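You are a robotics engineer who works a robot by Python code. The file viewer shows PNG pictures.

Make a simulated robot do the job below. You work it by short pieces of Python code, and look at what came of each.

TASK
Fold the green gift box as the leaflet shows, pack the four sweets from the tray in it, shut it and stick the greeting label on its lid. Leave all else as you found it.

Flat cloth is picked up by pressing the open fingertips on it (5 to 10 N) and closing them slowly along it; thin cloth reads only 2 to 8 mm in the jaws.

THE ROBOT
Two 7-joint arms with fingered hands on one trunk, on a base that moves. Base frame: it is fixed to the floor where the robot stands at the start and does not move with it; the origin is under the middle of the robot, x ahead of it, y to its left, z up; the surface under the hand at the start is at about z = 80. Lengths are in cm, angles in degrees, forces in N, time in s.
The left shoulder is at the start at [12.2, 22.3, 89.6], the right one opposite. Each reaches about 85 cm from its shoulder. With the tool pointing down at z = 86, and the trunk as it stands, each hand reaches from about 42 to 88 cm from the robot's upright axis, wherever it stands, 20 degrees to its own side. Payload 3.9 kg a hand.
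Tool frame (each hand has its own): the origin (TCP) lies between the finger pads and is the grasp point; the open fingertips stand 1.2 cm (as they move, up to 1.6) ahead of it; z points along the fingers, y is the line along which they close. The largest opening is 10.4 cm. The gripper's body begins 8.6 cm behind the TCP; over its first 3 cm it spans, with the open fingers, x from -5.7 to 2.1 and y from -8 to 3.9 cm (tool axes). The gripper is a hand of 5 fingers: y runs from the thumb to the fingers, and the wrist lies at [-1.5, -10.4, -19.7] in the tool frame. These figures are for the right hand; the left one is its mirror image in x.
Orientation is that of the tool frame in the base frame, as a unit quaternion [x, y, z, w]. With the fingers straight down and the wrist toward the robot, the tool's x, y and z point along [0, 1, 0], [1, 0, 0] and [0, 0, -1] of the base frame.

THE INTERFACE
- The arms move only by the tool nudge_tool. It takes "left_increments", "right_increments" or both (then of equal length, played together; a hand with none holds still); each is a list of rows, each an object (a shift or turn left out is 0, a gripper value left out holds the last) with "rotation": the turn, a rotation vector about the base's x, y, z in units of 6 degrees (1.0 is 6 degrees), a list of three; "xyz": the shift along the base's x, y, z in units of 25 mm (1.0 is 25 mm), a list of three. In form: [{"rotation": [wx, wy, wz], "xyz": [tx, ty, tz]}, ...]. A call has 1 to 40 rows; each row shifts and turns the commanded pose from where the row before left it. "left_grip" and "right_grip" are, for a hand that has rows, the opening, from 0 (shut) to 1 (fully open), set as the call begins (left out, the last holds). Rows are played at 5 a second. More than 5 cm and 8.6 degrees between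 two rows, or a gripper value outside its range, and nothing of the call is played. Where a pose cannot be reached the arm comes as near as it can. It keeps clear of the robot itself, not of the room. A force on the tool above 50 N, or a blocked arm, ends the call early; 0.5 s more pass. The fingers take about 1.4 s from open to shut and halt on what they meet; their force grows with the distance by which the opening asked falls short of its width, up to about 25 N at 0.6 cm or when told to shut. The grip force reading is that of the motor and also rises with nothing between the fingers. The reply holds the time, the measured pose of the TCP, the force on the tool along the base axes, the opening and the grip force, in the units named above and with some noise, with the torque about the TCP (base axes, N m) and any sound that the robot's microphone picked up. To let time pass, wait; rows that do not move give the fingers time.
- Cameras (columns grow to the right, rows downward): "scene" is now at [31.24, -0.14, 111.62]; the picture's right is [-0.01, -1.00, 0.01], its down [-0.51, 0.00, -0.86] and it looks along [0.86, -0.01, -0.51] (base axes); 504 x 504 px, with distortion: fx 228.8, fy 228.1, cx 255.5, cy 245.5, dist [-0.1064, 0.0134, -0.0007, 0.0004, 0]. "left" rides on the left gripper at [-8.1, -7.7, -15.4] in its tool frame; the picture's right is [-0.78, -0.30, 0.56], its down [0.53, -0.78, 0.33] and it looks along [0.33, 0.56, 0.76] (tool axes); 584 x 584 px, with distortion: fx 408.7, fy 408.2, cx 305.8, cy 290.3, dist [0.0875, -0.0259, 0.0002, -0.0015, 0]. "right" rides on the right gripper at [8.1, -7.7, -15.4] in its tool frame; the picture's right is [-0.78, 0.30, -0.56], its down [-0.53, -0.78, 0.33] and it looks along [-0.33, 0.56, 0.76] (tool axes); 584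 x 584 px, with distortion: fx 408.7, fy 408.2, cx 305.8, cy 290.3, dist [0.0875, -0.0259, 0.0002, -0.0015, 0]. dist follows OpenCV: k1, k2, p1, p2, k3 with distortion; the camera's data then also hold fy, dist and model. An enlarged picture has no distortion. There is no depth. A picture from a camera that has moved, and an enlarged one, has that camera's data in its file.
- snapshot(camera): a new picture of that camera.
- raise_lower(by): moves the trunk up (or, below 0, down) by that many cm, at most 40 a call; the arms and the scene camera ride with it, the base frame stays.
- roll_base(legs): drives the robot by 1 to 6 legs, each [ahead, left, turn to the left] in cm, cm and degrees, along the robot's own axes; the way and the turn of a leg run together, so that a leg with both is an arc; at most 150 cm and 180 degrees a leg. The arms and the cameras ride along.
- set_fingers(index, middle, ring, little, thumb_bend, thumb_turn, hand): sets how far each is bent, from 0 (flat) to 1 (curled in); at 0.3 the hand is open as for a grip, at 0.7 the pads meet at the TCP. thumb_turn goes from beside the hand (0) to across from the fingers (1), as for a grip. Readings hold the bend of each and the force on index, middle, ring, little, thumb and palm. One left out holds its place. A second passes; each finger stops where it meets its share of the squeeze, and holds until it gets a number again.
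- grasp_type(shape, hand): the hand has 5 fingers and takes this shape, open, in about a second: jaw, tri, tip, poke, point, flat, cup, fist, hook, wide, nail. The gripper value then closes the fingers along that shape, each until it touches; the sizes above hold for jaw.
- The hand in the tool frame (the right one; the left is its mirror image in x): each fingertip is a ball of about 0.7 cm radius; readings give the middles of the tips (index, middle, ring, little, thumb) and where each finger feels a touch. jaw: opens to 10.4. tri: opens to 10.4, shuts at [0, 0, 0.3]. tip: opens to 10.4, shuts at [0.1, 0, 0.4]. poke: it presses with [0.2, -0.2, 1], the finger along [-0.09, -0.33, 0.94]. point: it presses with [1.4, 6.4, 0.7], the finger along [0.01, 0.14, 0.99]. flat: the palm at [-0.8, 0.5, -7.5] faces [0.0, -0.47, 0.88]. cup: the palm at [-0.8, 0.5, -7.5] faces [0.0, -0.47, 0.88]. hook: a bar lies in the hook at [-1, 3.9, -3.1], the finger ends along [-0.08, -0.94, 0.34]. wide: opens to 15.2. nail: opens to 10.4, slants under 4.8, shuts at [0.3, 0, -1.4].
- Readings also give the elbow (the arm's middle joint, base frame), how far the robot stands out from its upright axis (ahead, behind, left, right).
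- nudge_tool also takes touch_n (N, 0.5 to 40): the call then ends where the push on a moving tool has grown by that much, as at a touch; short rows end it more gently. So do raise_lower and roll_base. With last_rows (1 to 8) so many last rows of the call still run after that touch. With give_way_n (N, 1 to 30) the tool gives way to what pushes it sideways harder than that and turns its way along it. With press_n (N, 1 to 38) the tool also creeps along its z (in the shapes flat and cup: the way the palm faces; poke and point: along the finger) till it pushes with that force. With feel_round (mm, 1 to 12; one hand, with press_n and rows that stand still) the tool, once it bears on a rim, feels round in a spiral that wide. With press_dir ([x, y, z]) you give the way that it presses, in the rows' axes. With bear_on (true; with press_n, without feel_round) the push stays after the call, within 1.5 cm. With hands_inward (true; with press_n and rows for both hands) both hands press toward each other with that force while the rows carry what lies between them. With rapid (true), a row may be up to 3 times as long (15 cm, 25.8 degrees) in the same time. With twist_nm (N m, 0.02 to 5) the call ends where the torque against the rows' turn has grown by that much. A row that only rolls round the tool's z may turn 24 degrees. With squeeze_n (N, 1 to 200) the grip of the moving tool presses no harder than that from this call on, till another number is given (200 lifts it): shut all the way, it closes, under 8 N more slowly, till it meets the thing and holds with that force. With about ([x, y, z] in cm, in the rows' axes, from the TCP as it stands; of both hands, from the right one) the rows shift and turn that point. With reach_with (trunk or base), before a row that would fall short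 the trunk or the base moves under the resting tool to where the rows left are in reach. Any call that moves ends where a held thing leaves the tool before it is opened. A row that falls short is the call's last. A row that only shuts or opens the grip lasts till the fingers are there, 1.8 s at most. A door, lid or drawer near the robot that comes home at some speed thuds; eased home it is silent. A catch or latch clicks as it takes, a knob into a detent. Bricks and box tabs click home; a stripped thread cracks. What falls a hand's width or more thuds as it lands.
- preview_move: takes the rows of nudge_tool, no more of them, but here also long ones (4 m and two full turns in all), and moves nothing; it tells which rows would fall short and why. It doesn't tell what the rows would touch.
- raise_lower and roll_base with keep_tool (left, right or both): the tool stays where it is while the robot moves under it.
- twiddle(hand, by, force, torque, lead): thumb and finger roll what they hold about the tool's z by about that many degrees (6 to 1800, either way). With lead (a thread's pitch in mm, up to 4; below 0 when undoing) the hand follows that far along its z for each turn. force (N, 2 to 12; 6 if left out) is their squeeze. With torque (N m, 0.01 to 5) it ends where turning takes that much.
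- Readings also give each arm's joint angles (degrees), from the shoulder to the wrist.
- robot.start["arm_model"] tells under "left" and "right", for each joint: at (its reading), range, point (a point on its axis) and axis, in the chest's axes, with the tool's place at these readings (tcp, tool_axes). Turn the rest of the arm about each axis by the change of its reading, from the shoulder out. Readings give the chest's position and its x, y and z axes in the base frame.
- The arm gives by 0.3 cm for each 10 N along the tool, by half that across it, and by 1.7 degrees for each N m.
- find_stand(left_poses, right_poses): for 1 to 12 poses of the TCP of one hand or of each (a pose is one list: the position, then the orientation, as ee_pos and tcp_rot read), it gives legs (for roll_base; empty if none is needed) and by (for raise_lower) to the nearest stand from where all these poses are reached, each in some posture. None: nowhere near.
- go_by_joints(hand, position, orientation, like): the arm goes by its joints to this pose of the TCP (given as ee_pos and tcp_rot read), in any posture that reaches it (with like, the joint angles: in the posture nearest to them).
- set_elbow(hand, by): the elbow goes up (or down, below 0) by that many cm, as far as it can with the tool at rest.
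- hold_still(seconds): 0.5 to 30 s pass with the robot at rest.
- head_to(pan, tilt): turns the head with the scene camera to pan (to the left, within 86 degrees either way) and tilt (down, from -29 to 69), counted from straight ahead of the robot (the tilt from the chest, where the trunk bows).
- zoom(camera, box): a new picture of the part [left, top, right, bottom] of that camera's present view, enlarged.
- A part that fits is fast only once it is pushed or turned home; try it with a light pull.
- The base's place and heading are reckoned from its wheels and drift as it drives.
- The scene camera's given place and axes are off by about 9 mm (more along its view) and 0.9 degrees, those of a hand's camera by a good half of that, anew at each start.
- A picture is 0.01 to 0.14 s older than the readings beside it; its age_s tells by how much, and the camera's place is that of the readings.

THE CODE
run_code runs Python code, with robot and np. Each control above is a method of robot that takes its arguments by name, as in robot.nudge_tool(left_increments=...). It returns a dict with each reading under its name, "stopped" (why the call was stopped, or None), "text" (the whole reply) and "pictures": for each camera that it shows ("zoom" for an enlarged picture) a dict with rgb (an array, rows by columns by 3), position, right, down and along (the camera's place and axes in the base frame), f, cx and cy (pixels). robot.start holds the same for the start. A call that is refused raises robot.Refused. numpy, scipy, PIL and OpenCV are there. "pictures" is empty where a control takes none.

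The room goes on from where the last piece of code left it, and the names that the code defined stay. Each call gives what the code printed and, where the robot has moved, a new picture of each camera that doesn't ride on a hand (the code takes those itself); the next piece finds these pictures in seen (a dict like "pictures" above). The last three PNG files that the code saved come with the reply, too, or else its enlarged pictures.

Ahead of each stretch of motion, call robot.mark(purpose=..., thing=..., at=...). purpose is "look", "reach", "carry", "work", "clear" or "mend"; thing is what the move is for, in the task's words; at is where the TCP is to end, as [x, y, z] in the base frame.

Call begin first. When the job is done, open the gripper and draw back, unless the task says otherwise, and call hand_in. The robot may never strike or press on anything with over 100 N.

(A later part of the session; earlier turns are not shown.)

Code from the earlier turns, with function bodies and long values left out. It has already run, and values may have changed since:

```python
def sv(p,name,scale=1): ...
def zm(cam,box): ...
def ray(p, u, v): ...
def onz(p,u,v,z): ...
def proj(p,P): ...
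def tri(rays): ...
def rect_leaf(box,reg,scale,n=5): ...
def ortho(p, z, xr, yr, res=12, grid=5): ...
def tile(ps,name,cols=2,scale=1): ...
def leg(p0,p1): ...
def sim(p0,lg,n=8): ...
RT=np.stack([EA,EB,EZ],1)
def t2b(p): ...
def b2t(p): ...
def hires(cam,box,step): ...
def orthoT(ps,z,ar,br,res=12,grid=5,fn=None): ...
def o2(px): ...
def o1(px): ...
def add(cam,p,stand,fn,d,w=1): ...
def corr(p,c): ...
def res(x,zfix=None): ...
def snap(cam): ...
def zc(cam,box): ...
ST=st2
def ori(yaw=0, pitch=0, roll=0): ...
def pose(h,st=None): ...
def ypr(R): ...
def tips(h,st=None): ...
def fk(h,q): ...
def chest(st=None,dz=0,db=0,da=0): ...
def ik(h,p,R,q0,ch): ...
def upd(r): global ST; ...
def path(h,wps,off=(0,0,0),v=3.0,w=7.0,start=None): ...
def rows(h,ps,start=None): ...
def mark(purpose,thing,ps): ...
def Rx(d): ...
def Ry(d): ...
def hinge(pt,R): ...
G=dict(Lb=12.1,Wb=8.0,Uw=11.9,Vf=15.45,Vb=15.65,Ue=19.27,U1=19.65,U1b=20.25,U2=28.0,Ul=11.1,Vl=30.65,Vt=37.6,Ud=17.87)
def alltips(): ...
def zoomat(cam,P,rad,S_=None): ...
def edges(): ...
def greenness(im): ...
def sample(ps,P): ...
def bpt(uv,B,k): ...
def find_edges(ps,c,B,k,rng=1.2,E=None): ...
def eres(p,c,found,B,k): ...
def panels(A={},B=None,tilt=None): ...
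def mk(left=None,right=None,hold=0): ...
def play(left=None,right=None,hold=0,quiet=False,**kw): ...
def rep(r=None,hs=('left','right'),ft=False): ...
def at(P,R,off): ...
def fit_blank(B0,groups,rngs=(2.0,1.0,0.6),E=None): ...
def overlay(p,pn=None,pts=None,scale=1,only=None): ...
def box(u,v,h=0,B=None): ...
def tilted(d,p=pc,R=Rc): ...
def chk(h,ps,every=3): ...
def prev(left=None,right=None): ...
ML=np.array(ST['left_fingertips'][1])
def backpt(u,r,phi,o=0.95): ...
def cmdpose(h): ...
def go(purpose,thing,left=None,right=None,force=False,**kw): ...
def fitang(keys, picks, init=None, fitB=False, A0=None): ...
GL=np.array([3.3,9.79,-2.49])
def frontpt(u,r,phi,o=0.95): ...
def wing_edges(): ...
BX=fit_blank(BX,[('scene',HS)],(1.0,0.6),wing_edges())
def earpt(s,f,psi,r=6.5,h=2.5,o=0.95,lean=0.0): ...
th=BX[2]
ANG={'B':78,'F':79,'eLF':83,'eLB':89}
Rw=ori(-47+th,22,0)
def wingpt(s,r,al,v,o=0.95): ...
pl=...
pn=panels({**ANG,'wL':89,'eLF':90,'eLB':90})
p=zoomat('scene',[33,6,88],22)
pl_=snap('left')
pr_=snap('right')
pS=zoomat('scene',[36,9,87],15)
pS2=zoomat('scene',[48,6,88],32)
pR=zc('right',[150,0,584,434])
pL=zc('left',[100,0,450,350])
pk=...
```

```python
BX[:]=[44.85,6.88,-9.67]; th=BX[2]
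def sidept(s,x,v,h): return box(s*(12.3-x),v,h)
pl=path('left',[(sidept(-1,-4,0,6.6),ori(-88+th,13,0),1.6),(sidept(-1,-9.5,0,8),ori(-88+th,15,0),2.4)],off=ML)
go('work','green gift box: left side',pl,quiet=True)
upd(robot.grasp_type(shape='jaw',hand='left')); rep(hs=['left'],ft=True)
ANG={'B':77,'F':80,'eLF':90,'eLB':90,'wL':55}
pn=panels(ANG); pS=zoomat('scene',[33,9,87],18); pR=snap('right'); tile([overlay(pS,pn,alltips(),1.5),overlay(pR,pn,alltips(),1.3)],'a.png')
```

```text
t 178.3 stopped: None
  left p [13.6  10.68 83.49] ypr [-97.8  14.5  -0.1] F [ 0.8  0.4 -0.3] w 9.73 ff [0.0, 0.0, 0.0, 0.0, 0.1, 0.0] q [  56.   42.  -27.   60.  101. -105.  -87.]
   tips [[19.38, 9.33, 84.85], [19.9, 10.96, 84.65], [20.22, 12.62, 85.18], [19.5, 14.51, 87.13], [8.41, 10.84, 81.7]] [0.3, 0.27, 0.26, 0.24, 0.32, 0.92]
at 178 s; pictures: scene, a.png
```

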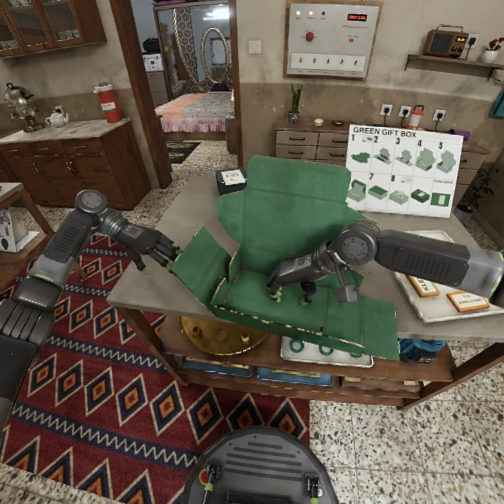

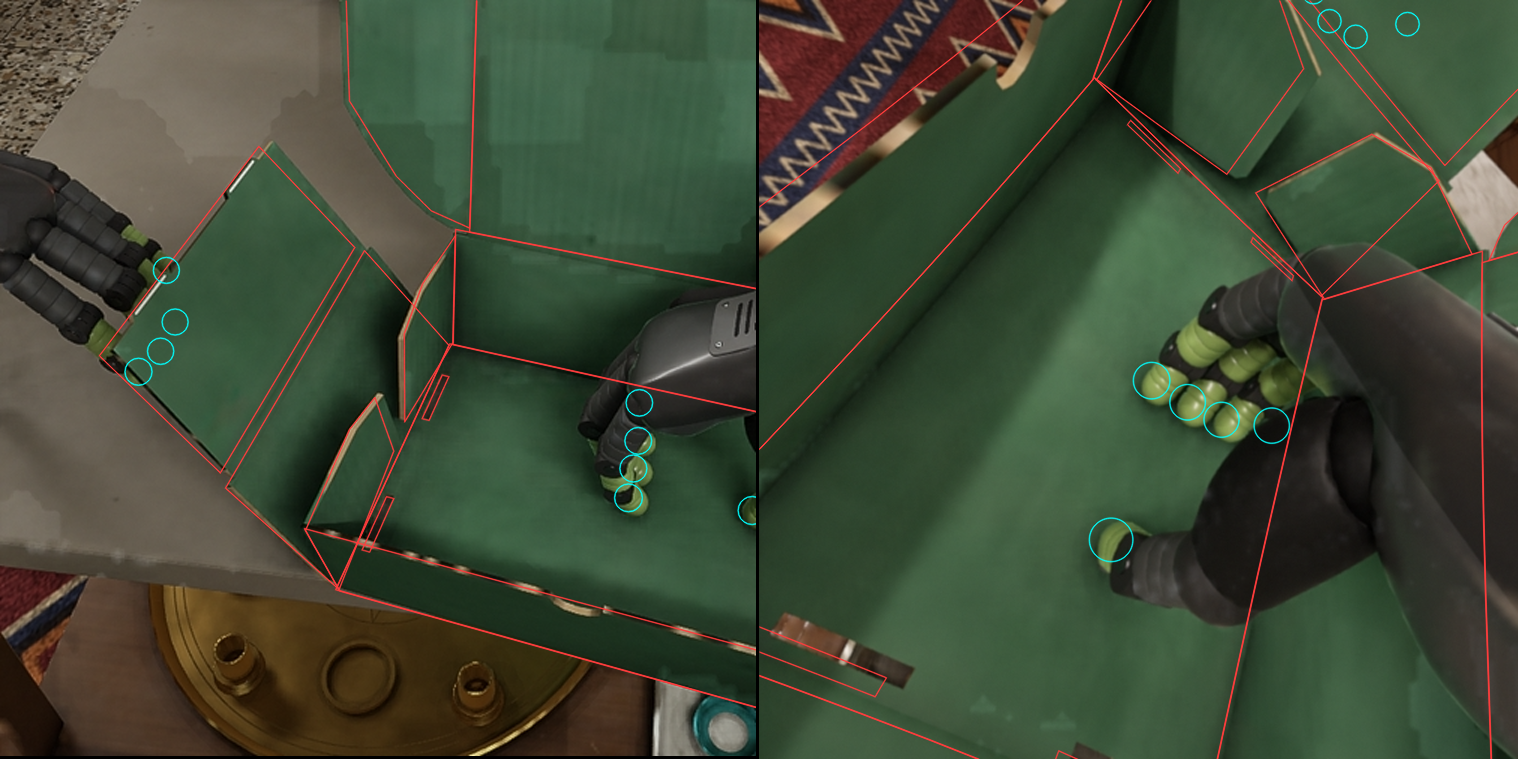

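```python
M6L=np.array([1.1,3.72,0.4])
def rollpath(s,M,pts,v=1.6):
    return [(sidept(s,x,0.3,h),ori(s*88+th,pt,0),v) for x,h,pt in pts]
p0,R0_=pose('left')
pl=path('left',rollpath(-1,M6L,[(-12.5,8.2,17),(-6.5,10.3,18)],2.2)+rollpath(-1,M6L,[(-1.6,11.8,18),(1.8,12.2,14),(4.5,11.3,7),(5.9,9.4,0)],1.7),off=M6L)
chk('left',pl,3)
go('work','green gift box: left side',pl,left_grip=0.58,hold=1); rep(ft=True)
pn=panels({**ANG,'wL':90,'iL':90}); pS=zoomat('scene',[36,9,87],16); pR=snap('right'); pL=snap('left'); tile([overlay(pS,pn,alltips(),1.3),overlay(pR,None,None,1.12),overlay(pL,None,None,1.12)],'a.png',3)
```

```text
0 [  62.   46.  -40.   62.  111. -100.  -86.] 0.0 elb [  0. -16.  97.] wr [ -0.  14. 101.]
   3 [ 66.  48. -45.  69. 118. -95. -79.] 0.0 elb [ -0. -16.  99.] wr [  3.  14. 104.]
   6 [ 67.  47. -48.  78. 119. -89. -71.] 0.0 elb [ -0. -15.  99.] wr [  8.  13. 106.]
   9 [ 68.  46. -49.  82. 119. -85. -66.] 0.0 elb [  1. -15.  99.] wr [ 12.  13. 107.]
   12 [ 71.  44. -53.  87. 115. -82. -59.] 0.0 elb [  1. -13. 100.] wr [ 16.  12. 109.]
   15 [ 76.  39. -60.  91. 107. -81. -50.] 0.0 elb [  3. -11. 101.] wr [ 23.  11. 110.]
   16 [ 79.  38. -64.  92. 105. -80. -48.] 0.0 elb [  4. -10. 102.] wr [ 25.  11. 110.]
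t 182.5 stopped: None
  left p [35.06  7.49 90.26] ypr [-97.7   0.3   0.2] F [-1.6 -0.1  2.2] w 6.03 ff [2.0, 0.9, 0.0, 0.0, 0.0, 0.1] q [ 64.  30. -40.  93.  90. -96. -46.]
t 182.5 stopped: None
  left p [35.06  7.49 90.26] ypr [-97.7   0.3   0.2] F [-1.6 -0.1  2.2] w 6.03 ff [2.0, 0.9, 0.0, 0.0, 0.0, 0.1] q [ 64.  30. -40.  93.  90. -96. -46.]
   tips [[38.79, 6.35, 89.84], [39.01, 8.1, 89.88], [39.13, 9.65, 90.35], [39.57, 11.22, 91.55], [31.3, 7.93, 89.98]] [0.46, 0.46, 0.47, 0.47, 0.48, 1.0]
  right p [48.09  7.29 81.59] ypr [83.1 -0.5 -0.3] F [-0.3  2.  21.2] w 4.71 ff [15.4, 4.7, 0.0, 0.0, 0.1, 0.0] q [ 88.  34. -95.  97.  98. -48. -26.]
   tips [[44.99, 7.05, 81.09], [45.26, 8.75, 81.25], [45.34, 10.34, 81.54], [45.27, 11.88, 82.76], [51.15, 6.92, 81.3]] [0.51, 0.52, 0.52, 0.52, 0.51, 1.0]
at 182 s; pictures: scene, a.png
```

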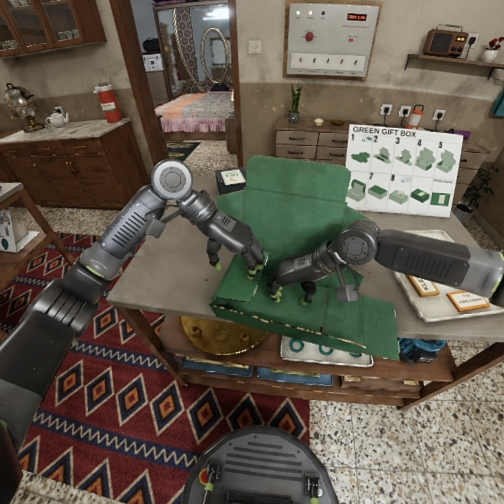

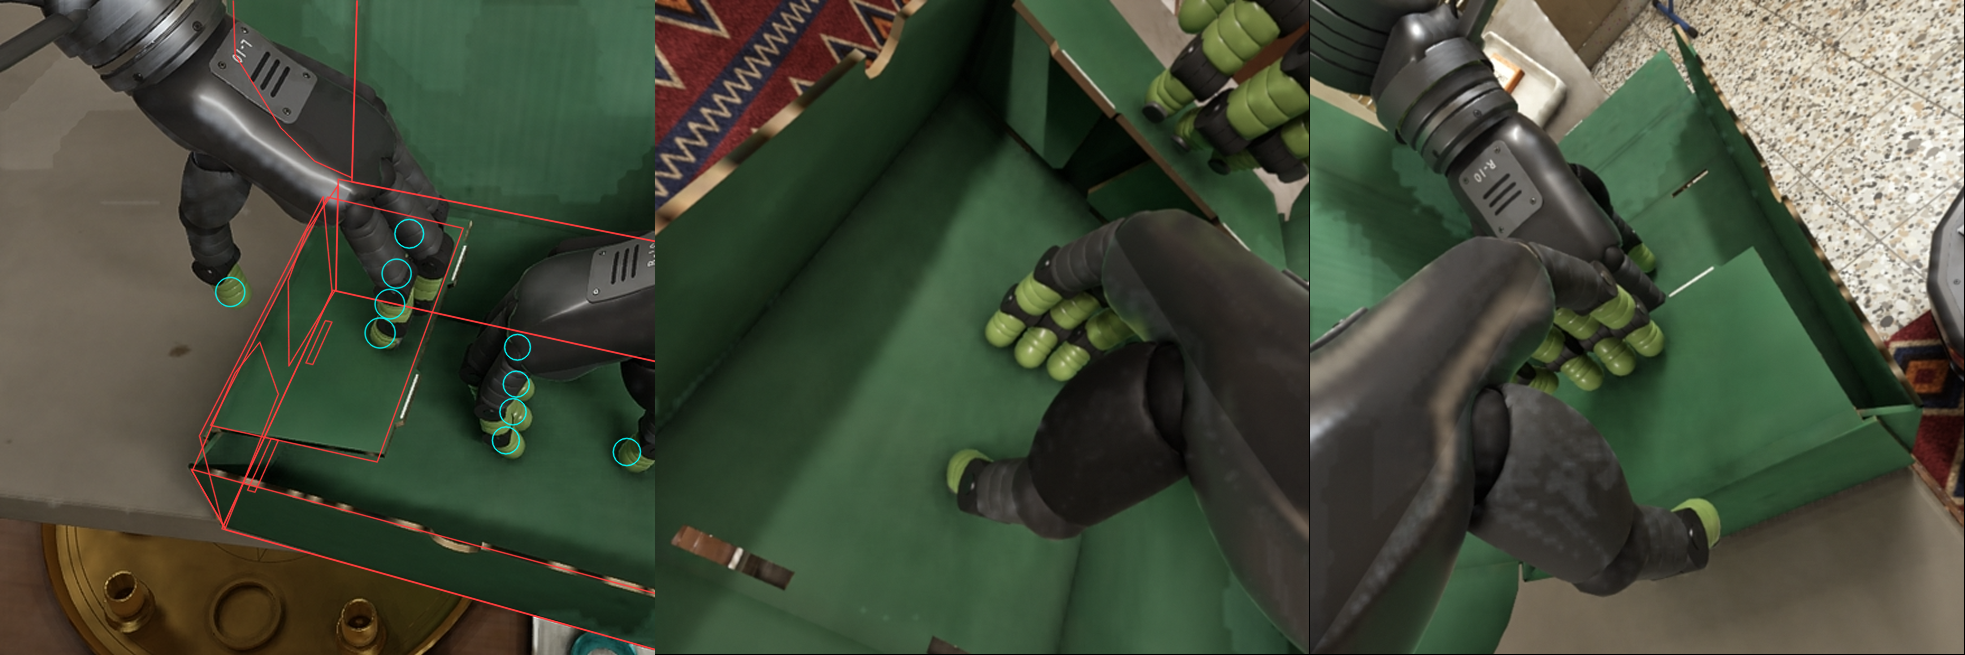

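```python
pl=path('left',rollpath(-1,M6L,[(6.0,7.8,0),(5.8,6.3,0),(5.5,5.4,0)],0.6),off=M6L)
go('work','green gift box: left side',pl,hold=1,touch_n=9); rep(ft=True)
pn=panels({**ANG,'wL':90,'iL':125}); pS=zoomat('scene',[36,9,87],13); pR=zc('right',[200,0,584,384]); pL=snap('left'); tile([overlay(pS,None,alltips(),1.3),overlay(pR,None,None,1.12),overlay(pL,None,None,1.12)],'a.png',3)
```

```text
t 184.4 stopped: stopped in row 7 (left hand): the force on the tool changed by as much as was asked; the commanded pose now lies on the row's line, as far along as the tool got
  left p [35.15  7.71 88.67] ypr [-97.7   0.6   0.4] F [-1.1 -0.8  6.9] w 5.9 ff [0.1, 6.0, 0.0, 0.0, 0.1, 0.0] q [ 62.  30. -41.  93.  89. -94. -47.]
t 184.4 stopped: stopped in row 7 (left hand): the force on the tool changed by as much as was asked; the commanded pose now lies on the row's line, as far along as the tool got
  left p [35.15  7.71 88.67] ypr [-97.7   0.6   0.4] F [-1.1 -0.8  6.9] w 5.9 ff [0.1, 6.0, 0.0, 0.0, 0.1, 0.0] q [ 62.  30. -41.  93.  89. -94. -47.]
   tips [[38.89, 6.57, 88.26], [38.86, 8.31, 88.23], [39.23, 9.87, 88.79], [39.66, 11.44, 89.99], [31.4, 8.15, 88.37]] [0.47, 0.47, 0.47, 0.47, 0.48, 1.0]
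  right p [48.08  7.29 81.58] ypr [83.  -0.5 -0.3] F [-0.5  3.4 19.7] w 4.69 ff [12.5, 7.4, 0.0, 0.1, 0.0, 0.1] q [ 88.  34. -95.  97.  98. -48. -26.]
   tips [[44.97, 7.06, 81.08], [45.25, 8.76, 81.24], [45.33, 10.35, 81.53], [45.26, 11.89, 82.75], [51.14, 6.92, 81.29]] [0.52, 0.52, 0.52, 0.52, 0.51, 1.0]
at 184 s; pictures: scene, a.png
```

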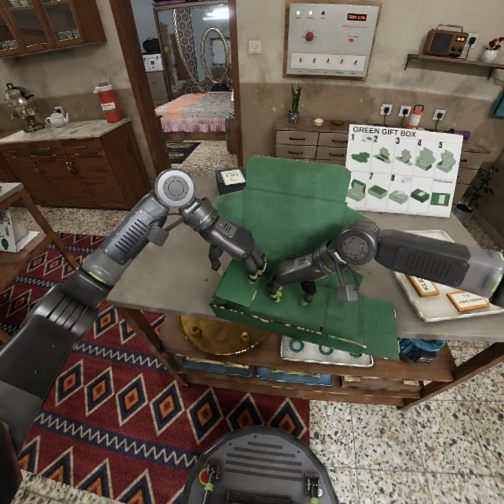

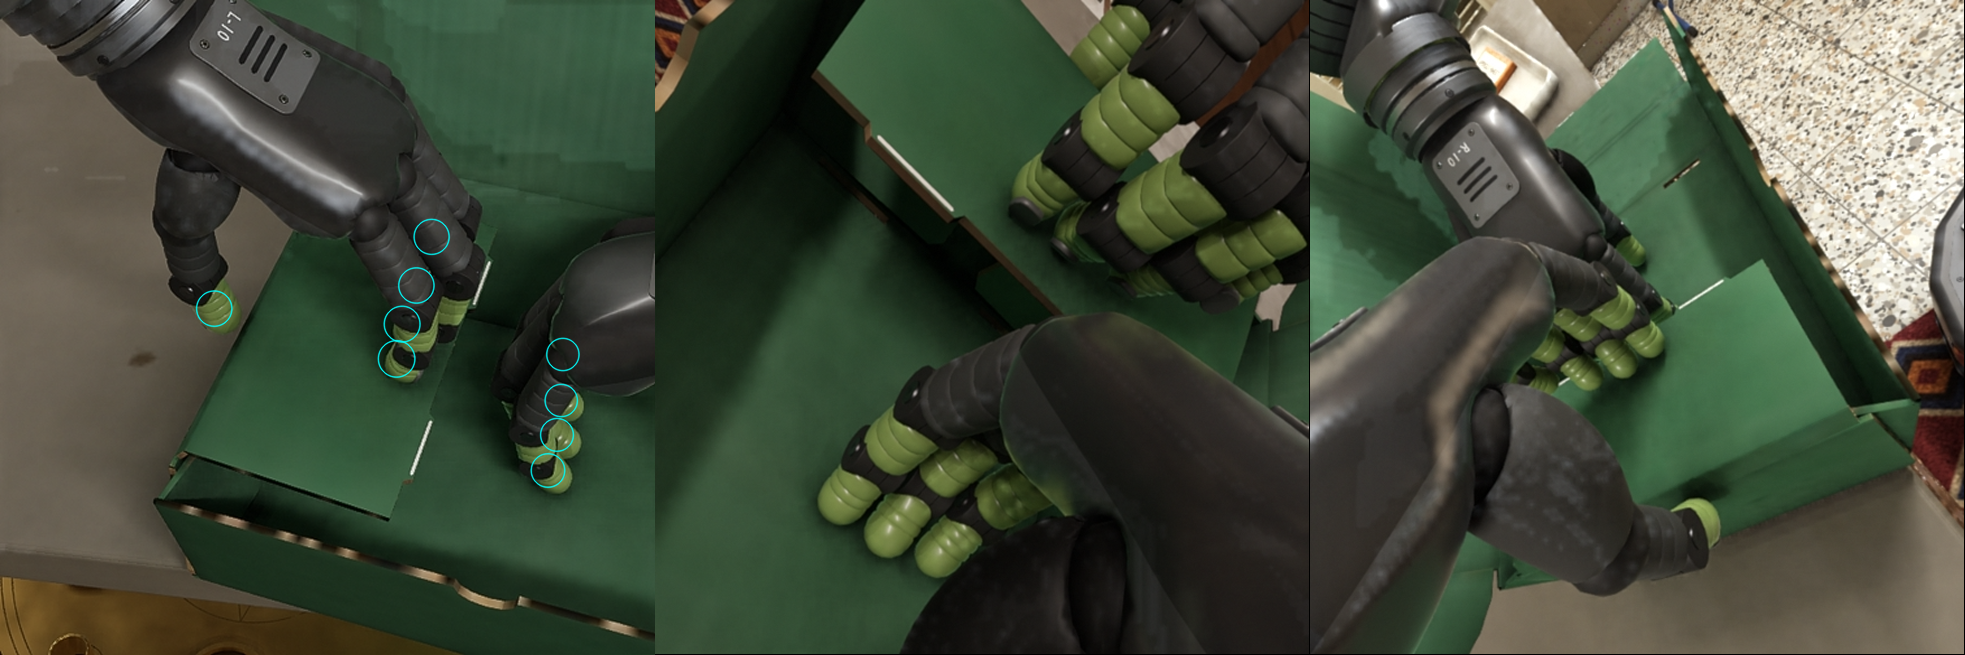

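```python
def bright(p,g=0.6):
    q=dict(p); q['rgb']=(255*(p['rgb']/255.)**g).astype(np.uint8); return q
pS=zoomat('scene',sidept(-1,1,-7,6),6); pR=zc('right',[260,20,440,200]); pL=zc('left',[420,280,584,444]); pR2=snap('right')
tile([overlay(bright(pS),None,None,1.5),overlay(bright(pR,0.45),None,None,1.3),overlay(bright(pL),None,None,1.3),overlay(bright(pR2,0.5),panels({**ANG,'wL':90,'iL':100}),None,1.3)],'a.png',2)
```

```text
at 184 s; pictures: a.png
```

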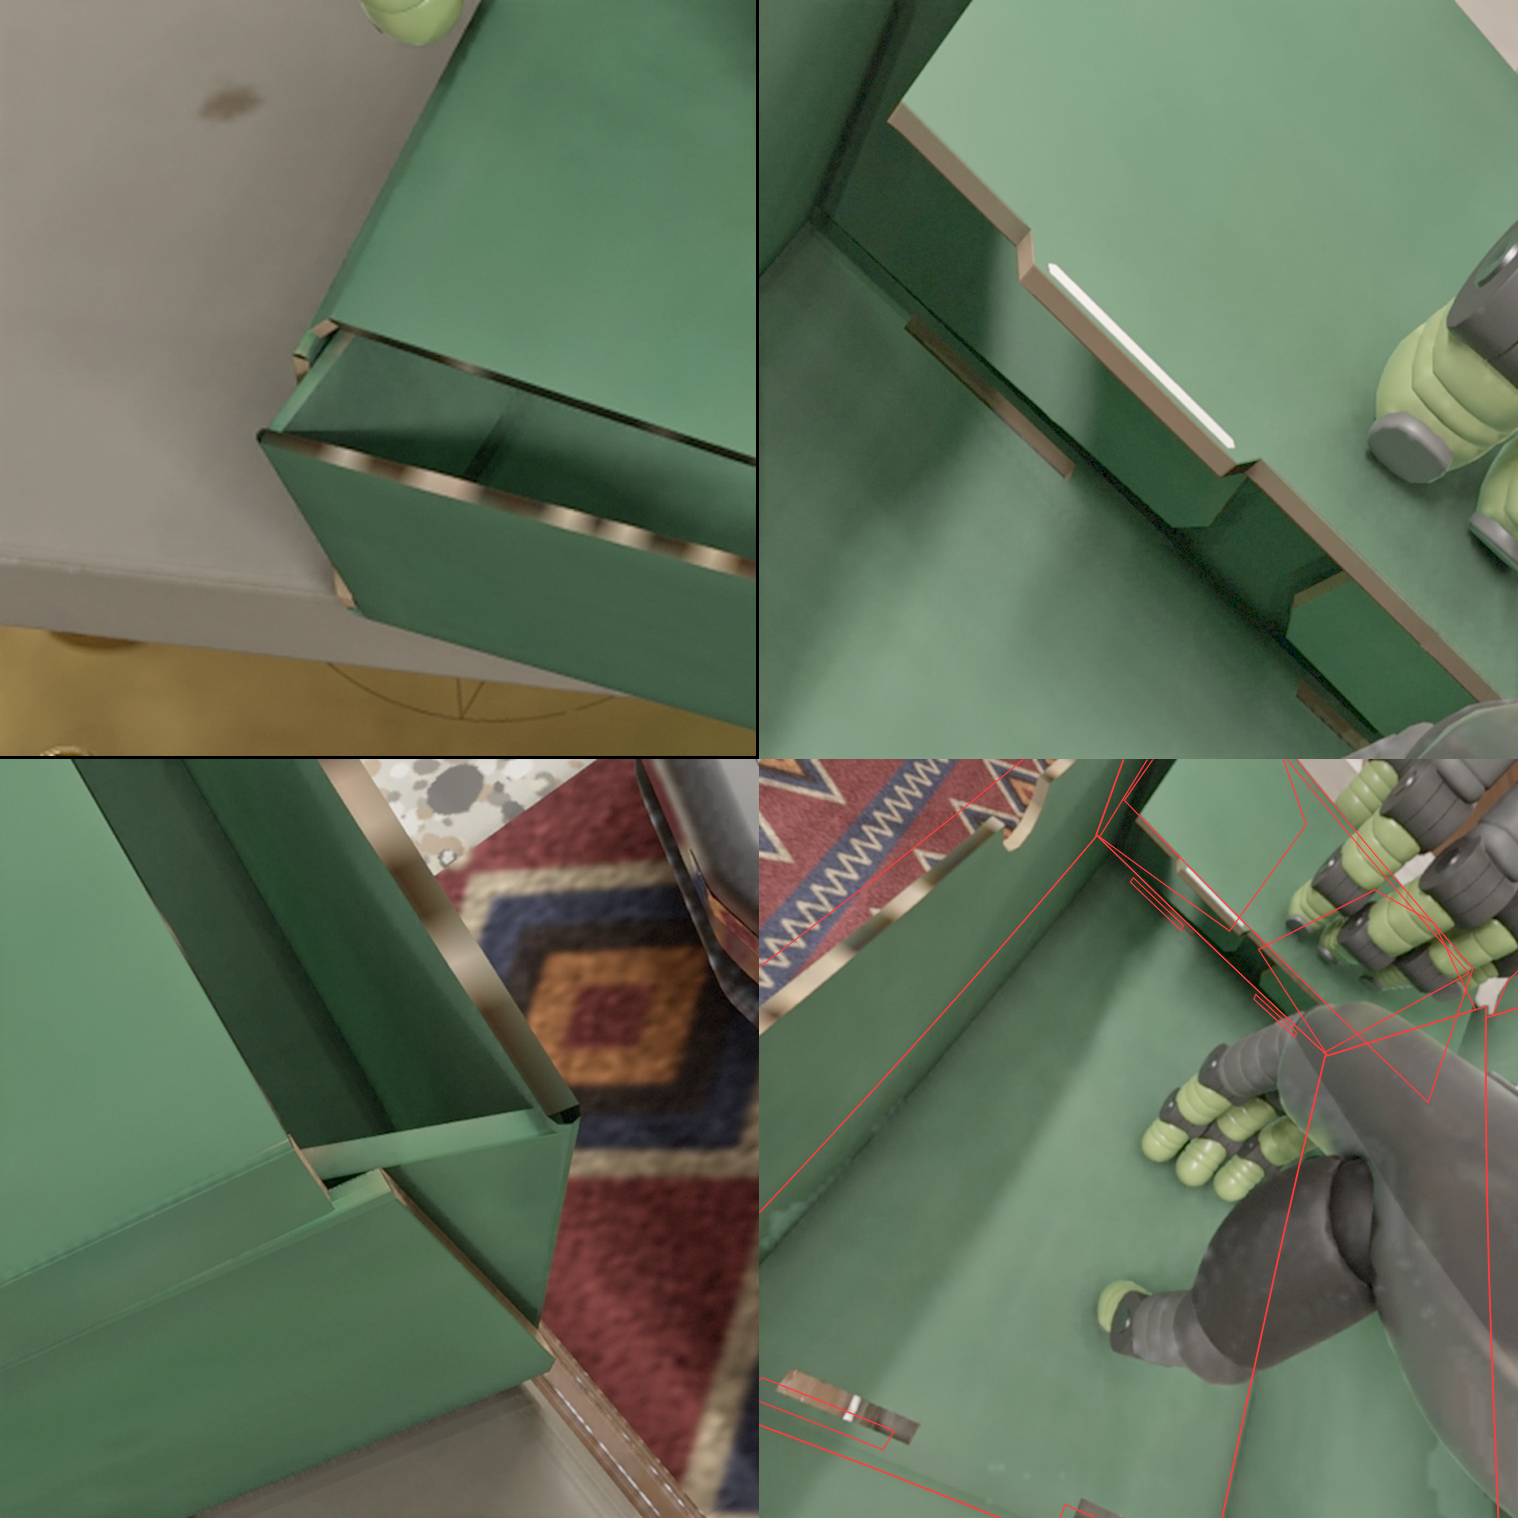

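```python
pl=path('left',rollpath(-1,M6L,[(5.4,8.7,0)],0.4),off=M6L)
p,R=pose('right'); Rp=ori(th+90,0,0)
pr=path('right',[(p+[0.8,-0.8,4],None,1.6),(box(5,-2,10.3),Rp,2.4),(box(4,-16.5,10.3),Rp,3.2),(box(2.5,-17,4.8),Rp,2.2),(box(2.5,-15.2,4.8),Rp,0.9),(box(2.5,-13.7,4.8),Rp,0.4)])
chk('right',pr,5)
go('mend','green gift box: front wall',pl,pr,hold=2); rep(ft=True)
pS=zoomat('scene',[41,5,87],18); pL=snap('left'); pR=snap('right')
pn=panels({**ANG,'F':90,'wL':90,'iL':92}); tile([overlay(bright(pS,.8),pn,None,1.3),overlay(bright(pR,.8),pn,None,1.12),overlay(bright(pL,.8),None,None,1.12)],'a.png',3)
```

```text
0 [ 89.  35. -93.  98.  98. -50. -25.] 0.0 elb [ 85.  -8. 106.] wr [ 59.   7. 103.]
   5 [ 96.  40. -88. 108. 100. -56. -15.] 0.0 elb [ 87.  -9. 109.] wr [ 60.   4. 110.]
   10 [ 95.  39. -87. 135.  80. -57.  19.] 0.0 elb [ 87.  -9. 109.] wr [ 57. -10. 110.]
   15 [ 87.  37. -91. 131.  71. -54.  18.] 0.0 elb [ 86.  -8. 105.] wr [ 55.  -9. 105.]
   19 [ 87.  37. -90. 128.  73. -54.  14.] 0.0 elb [ 86.  -9. 105.] wr [ 56.  -7. 105.]
t 189.7 stopped: None
  left p [34.29  7.7  89.36] ypr [-97.2  -0.6  -0.4] F [-0.8 -0.4  1.5] w 5.97 ff [0.0, 0.8, 0.1, 0.0, 0.1, 0.1] q [ 63.  30. -40.  93.  89. -96. -46.]
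  right p [45.34 -6.92 85.17] ypr [80.8 -1.8  0.5] F [ 0.5 -0.1 -0.2] w 4.66 ff [0.1, 0.0, 0.0, 0.8, 0.1, 0.0] q [  96.   36. -100.  127.   76.  -48.   16.]
t 189.7 stopped: None
  left p [34.29  7.7  89.36] ypr [-97.2  -0.6  -0.4] F [-0.8 -0.4  1.5] w 5.97 ff [0.0, 0.8, 0.1, 0.0, 0.1, 0.1] q [ 63.  30. -40.  93.  89. -96. -46.]
   tips [[37.91, 6.67, 88.93], [38.1, 8.36, 88.91], [38.34, 9.9, 89.36], [38.79, 11.48, 90.54], [30.52, 8.1, 89.14]] [0.47, 0.47, 0.47, 0.47, 0.48, 1.0]
  right p [45.34 -6.92 85.17] ypr [80.8 -1.8  0.5] F [ 0.5 -0.1 -0.2] w 4.66 ff [0.1, 0.0, 0.0, 0.8, 0.1, 0.0] q [  96.   36. -100.  127.   76.  -48.   16.]
   tips [[42.34, -7.07, 84.72], [42.57, -5.35, 84.75], [42.71, -3.76, 85.01], [42.72, -2.15, 86.32], [48.38, -7.42, 84.94]] [0.52, 0.52, 0.52, 0.53, 0.51, 1.0]
at 190 s; pictures: scene, a.png
```

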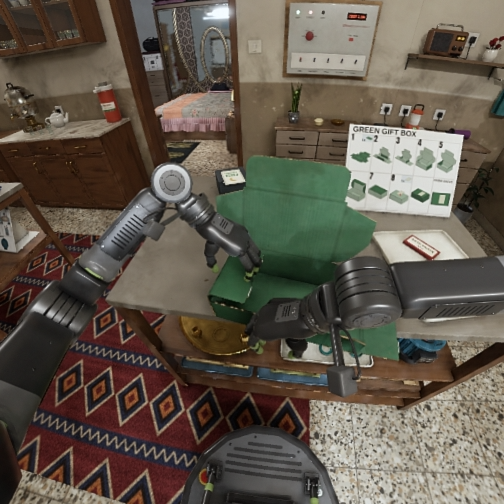

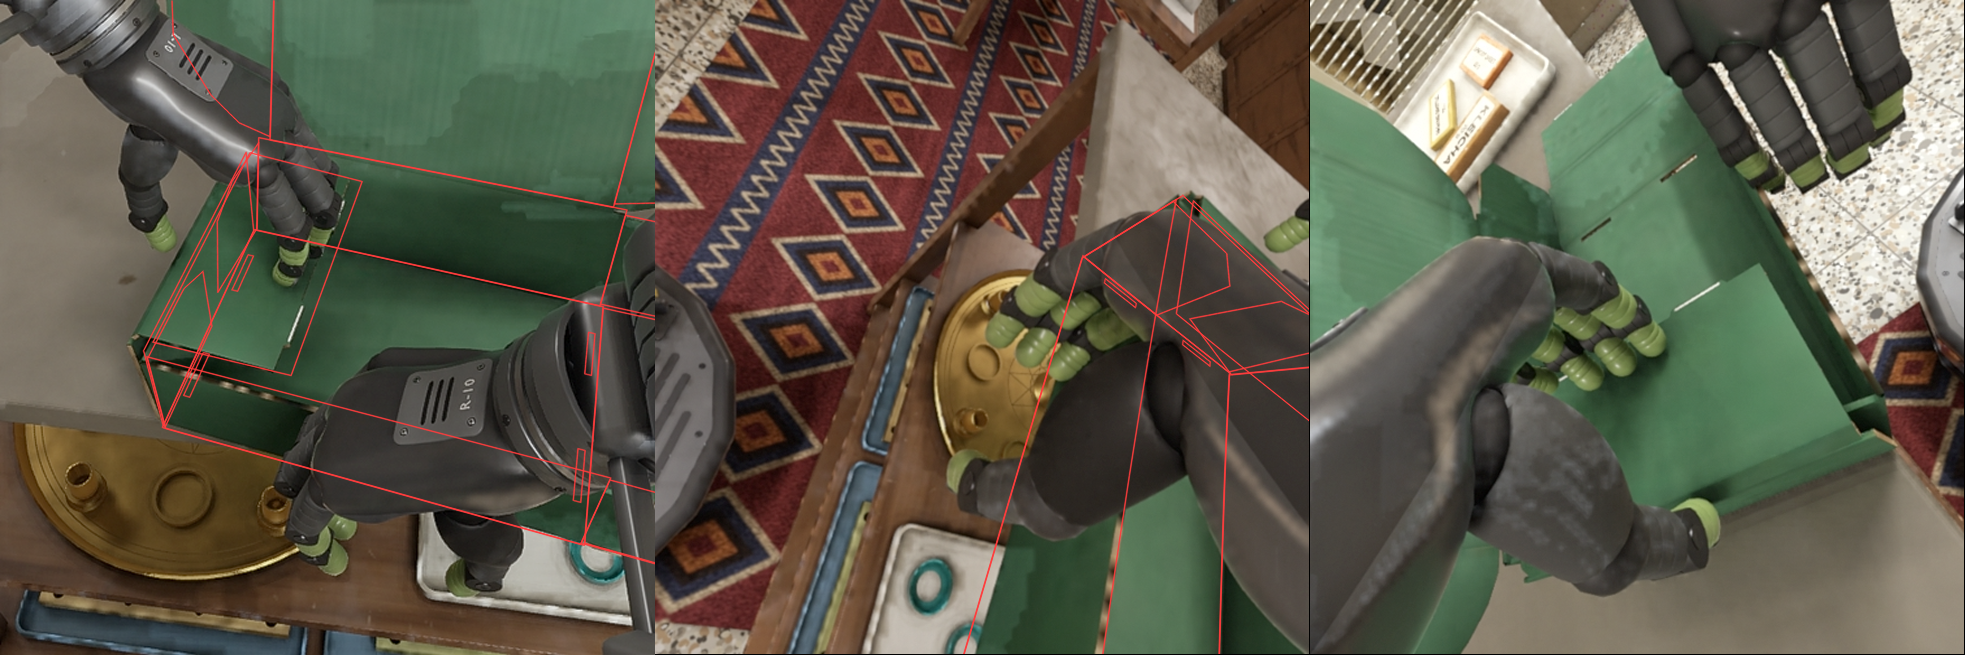

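```python
pr=path('right',[(box(2.5,-13.1,4.8),ori(th+90,0,0),0.3)])
go('mend','green gift box: front wall',right=pr,hold=1)
for i in range(4):
    upd(robot.hold_still(seconds=4)); print(ST['t'],ST['right_finger forces'],np.array(ST['right_force'])@RT,ST['left_finger forces'])
pS=zoomat('scene',[38,5,87],14); pL=zc('left',[330,100,584,420])
tile([overlay(bright(pS,.8),pn,None,1.5),overlay(bright(pL,.8),pn,None,1.3)],'a.png',2)
```

```text
t 190.6 stopped: None
  right p [45.13 -6.52 85.17] ypr [80.7 -0.1 -0.1] F [ 0.5 -1.6  0.7] w 4.66 ff [0.0, 0.0, 0.0, 0.8, 0.0, 0.0] q [  96.   37. -100.  127.   75.  -46.   15.]
194.6 [0.0, 0.0, 0.0, 0.3, 0.0, 0.0] [-0.24 -0.27  0.3 ] [0.0, 1.0, 0.0, 0.0, 0.0, 0.0]
198.6 [0.0, 0.0, 0.1, 0.6, 0.0, 0.1] [ 0.66 -1.69  0.3 ] [0.0, 1.1, 0.1, 0.0, 0.2, 0.0]
202.6 [0.1, 0.0, 0.0, 0.3, 0.1, 0.1] [-1.2  -0.53 -0.2 ] [0.0, 1.0, 0.0, 0.1, 0.1, 0.0]
206.6 [0.0, 0.1, 0.1, 0.4, 0.0, 0.0] [0.87 0.23 0.4 ] [0.0, 0.6, 0.0, 0.0, 0.0, 0.1]
at 207 s; pictures: scene, a.png
```

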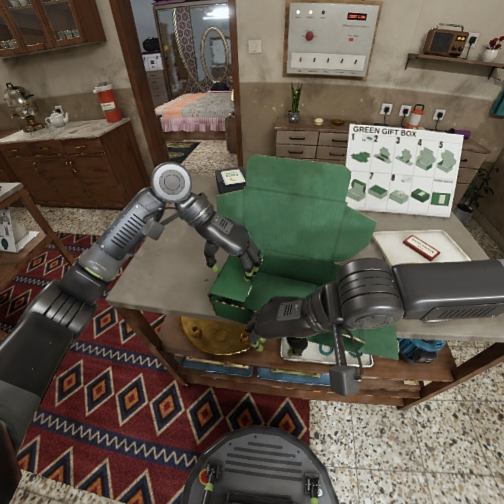

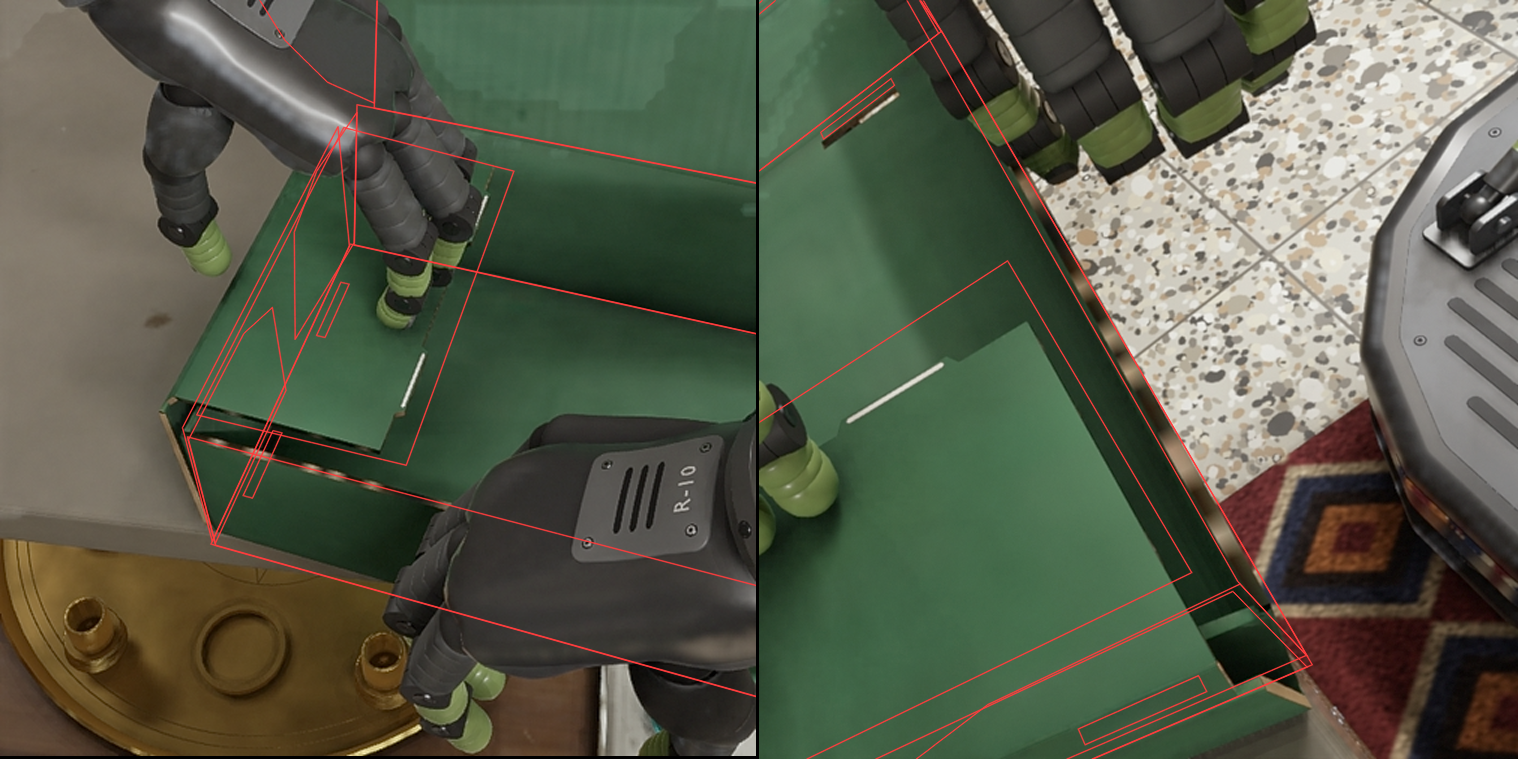

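```python
pl=path('left',rollpath(-1,M6L,[(5.5,7.9,0)],0.3),off=M6L)
go('mend','green gift box: front wall',pl,touch_n=5)
pr=path('right',[(box(2.5,-12.5,4.8),ori(th+90,0,0),0.25)])
go('mend','green gift box: front wall',right=pr,hold=1)
for i in range(2):
    upd(robot.hold_still(seconds=4)); print(ST['t'],ST['right_finger forces'],np.array(ST['right_force'])@RT,ST['left_finger forces'])
pS=zoomat('scene',[38,5,87],14); pL=zc('left',[330,100,584,420])
tile([overlay(bright(pS,.8),pn,None,1.5),overlay(bright(pL,.8),None,None,1.3)],'a.png',2)
```

```text
t 207.5 stopped: None
  left p [34.33  7.77 88.72] ypr [-97.8  -0.1  -0.2] F [-0.3 -0.1  1. ] w 5.93 ff [0.0, 1.2, 0.0, 0.0, 0.0, 0.1] q [ 62.  30. -40.  92.  89. -96. -48.]
t 209.5 stopped: None
  right p [45.43 -6.03 84.98] ypr [80.1  0.  -0.2] F [ 0.3 -0.1  0.2] w 4.66 ff [0.1, 0.0, 0.1, 0.5, 0.1, 0.0] q [  95.   37. -100.  127.   75.  -46.   15.]
213.5 [0.0, 0.0, 0.0, 0.6, 0.1, 0.0] [ 0.25 -2.11  0.  ] [0.1, 0.9, 0.0, 0.0, 0.0, 0.0]
217.5 [0.0, 0.1, 0.1, 0.8, 0.0, 0.0] [ 0.34 -0.12  0.3 ] [0.1, 1.1, 0.0, 0.0, 0.1, 0.0]
at 217 s; pictures: scene, a.png
```

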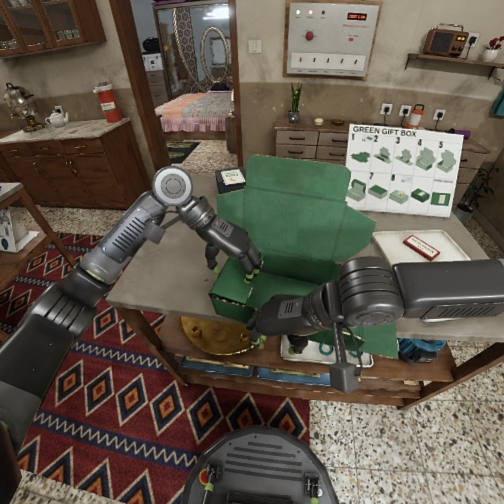

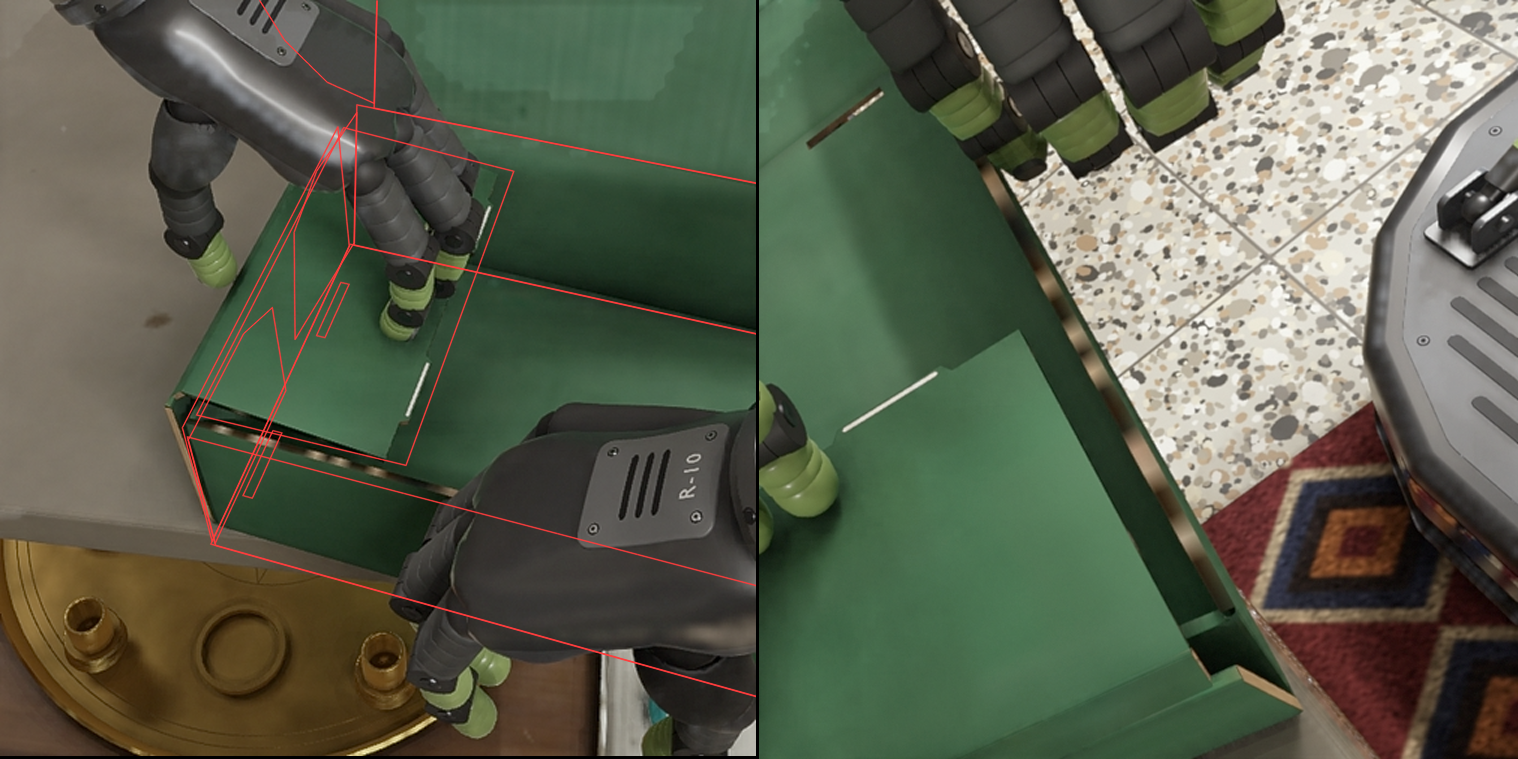

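```python
pl=path('left',rollpath(-1,M6L,[(5.6,6.6,0),(5.3,5.4,0)],0.5),off=M6L)
go('work','green gift box: left side',pl,touch_n=6); rep(ft=True)
pS=zoomat('scene',[36,9,87],13); pL=snap('left'); pR=zc('right',[384,100,584,300])
tile([overlay(bright(pS,.8),None,None,1.3),overlay(bright(pL,.8),None,None,1.12),overlay(bright(pR,.8),None,None,1.12)],'a.png',3)
```

```text
t 219.2 stopped: None
  left p [34.31  7.68 86.22] ypr [-97.8  -0.1   0.1] F [0.6 0.8 2.6] w 6.0 ff [0.1, 2.3, 0.0, 0.0, 0.0, 0.0] q [ 60.  30. -41.  92.  88. -93. -50.]
t 219.2 stopped: None
  left p [34.31  7.68 86.22] ypr [-97.8  -0.1   0.1] F [0.6 0.8 2.6] w 6.0 ff [0.1, 2.3, 0.0, 0.0, 0.0, 0.0] q [ 60.  30. -41.  92.  88. -93. -50.]
   tips [[37.97, 6.56, 85.81], [38.26, 8.16, 85.88], [38.39, 9.84, 86.28], [38.84, 11.41, 87.47], [30.56, 8.13, 85.97]] [0.47, 0.46, 0.47, 0.47, 0.48, 1.0]
  right p [45.46 -6.02 84.98] ypr [80.1 -0.1 -0.2] F [-1.  -1.2 -0.7] w 4.66 ff [0.1, 0.1, 0.0, 0.8, 0.0, 0.1] q [  95.   37. -100.  127.   75.  -46.   15.]
   tips [[42.45, -6.12, 84.61], [42.7, -4.41, 84.66], [42.87, -2.83, 84.94], [42.96, -1.2, 86.29], [48.49, -6.55, 84.67]] [0.52, 0.52, 0.52, 0.52, 0.51, 1.0]
at 219 s; pictures: scene, a.png
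```

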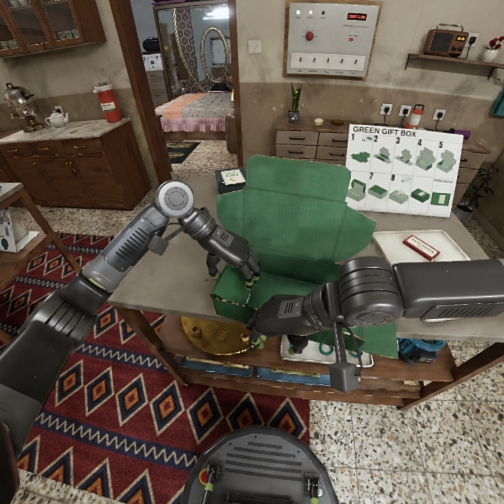

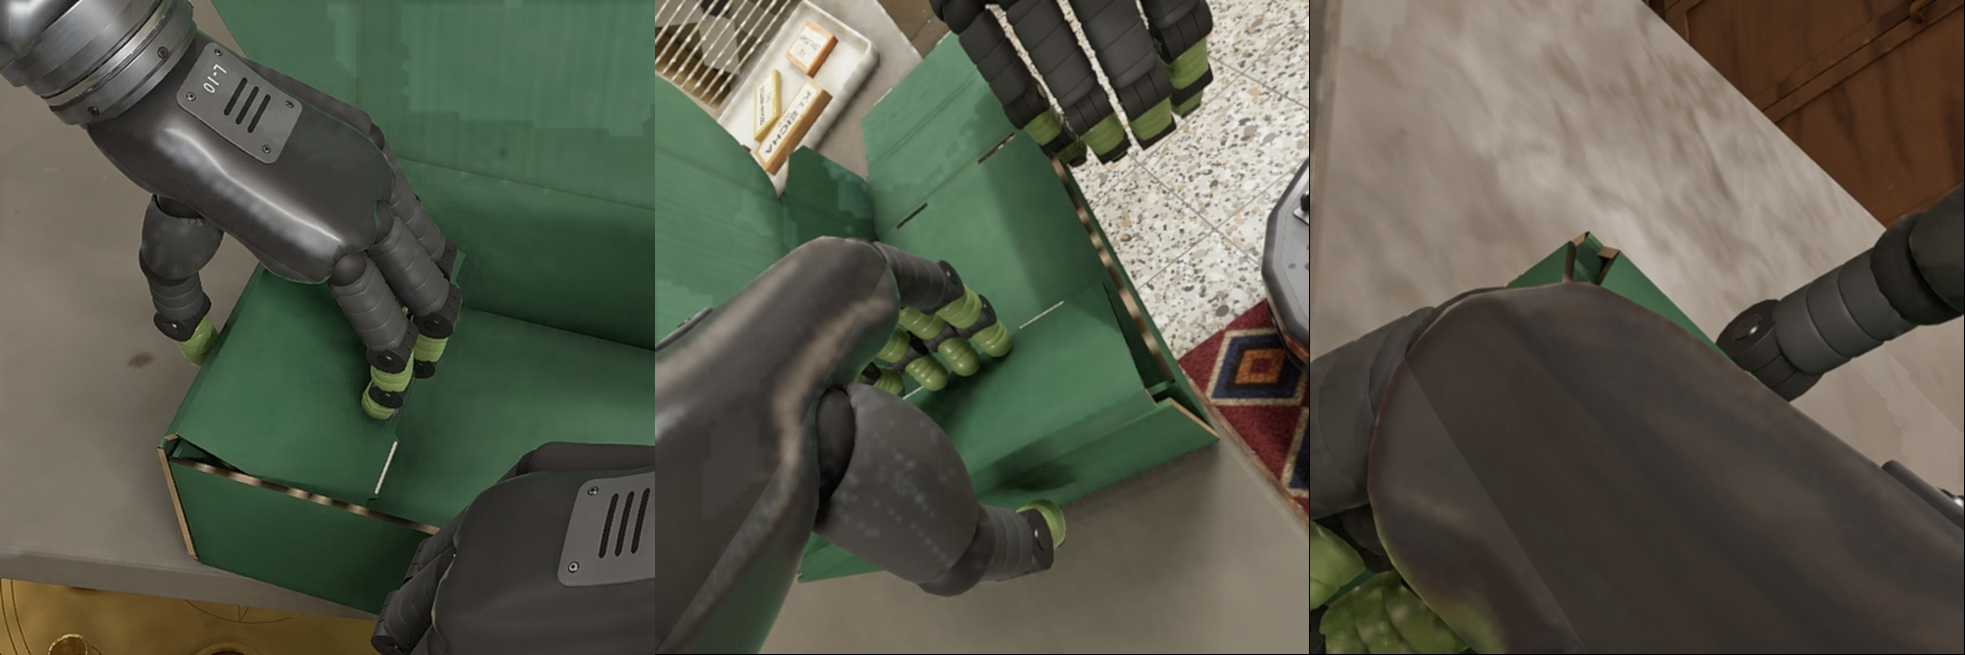

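```python
RL=ori(-88+th,0,0)
for gr,x,h in ((0.41,1.3,4.7),(0.28,0.8,3.9)):
    pl=path('left',[(sidept(-1,x,-0.6,h),RL,0.35)])
    go('work','green gift box: left side',pl,left_grip=gr,hold=1,touch_n=8); print(tips('left')[[1,4]])
    if ST['stopped']: break
pS=zoomat('scene',[36,9,87],13); pL=snap('left'); pS2=zoomat('scene',[45,12,92],30)
tile([overlay(bright(pS,.8),None,None,1.3),overlay(bright(pL,.8),None,None,1.12),overlay(pS2,panels(ANG),None,1.3)],'a.png',3)
```

```text
t 220.6 stopped: None
  left p [34.12  8.05 85.29] ypr [-97.4   0.1   0.1] F [ 0.5 -2.2  4.2] w 4.71 ff [3.5, 0.9, 0.2, 0.0, 3.4, 0.1] q [ 59.  31. -41.  91.  87. -92. -51.]
[[37.59  8.71 84.89]
 [31.23  8.4  85.11]]
t 221.9 stopped: None
  left p [33.75  8.02 84.69] ypr [-97.8   0.5   0.1] F [ 3.  -2.3 10. ] w 4.54 ff [5.8, 1.0, 3.4, 0.1, 1.9, 0.0] q [ 58.  31. -41.  90.  88. -92. -53.]
[[37.14  8.66 84.34]
 [31.12  8.42 84.46]]
at 222 s; pictures: scene, a.png
```

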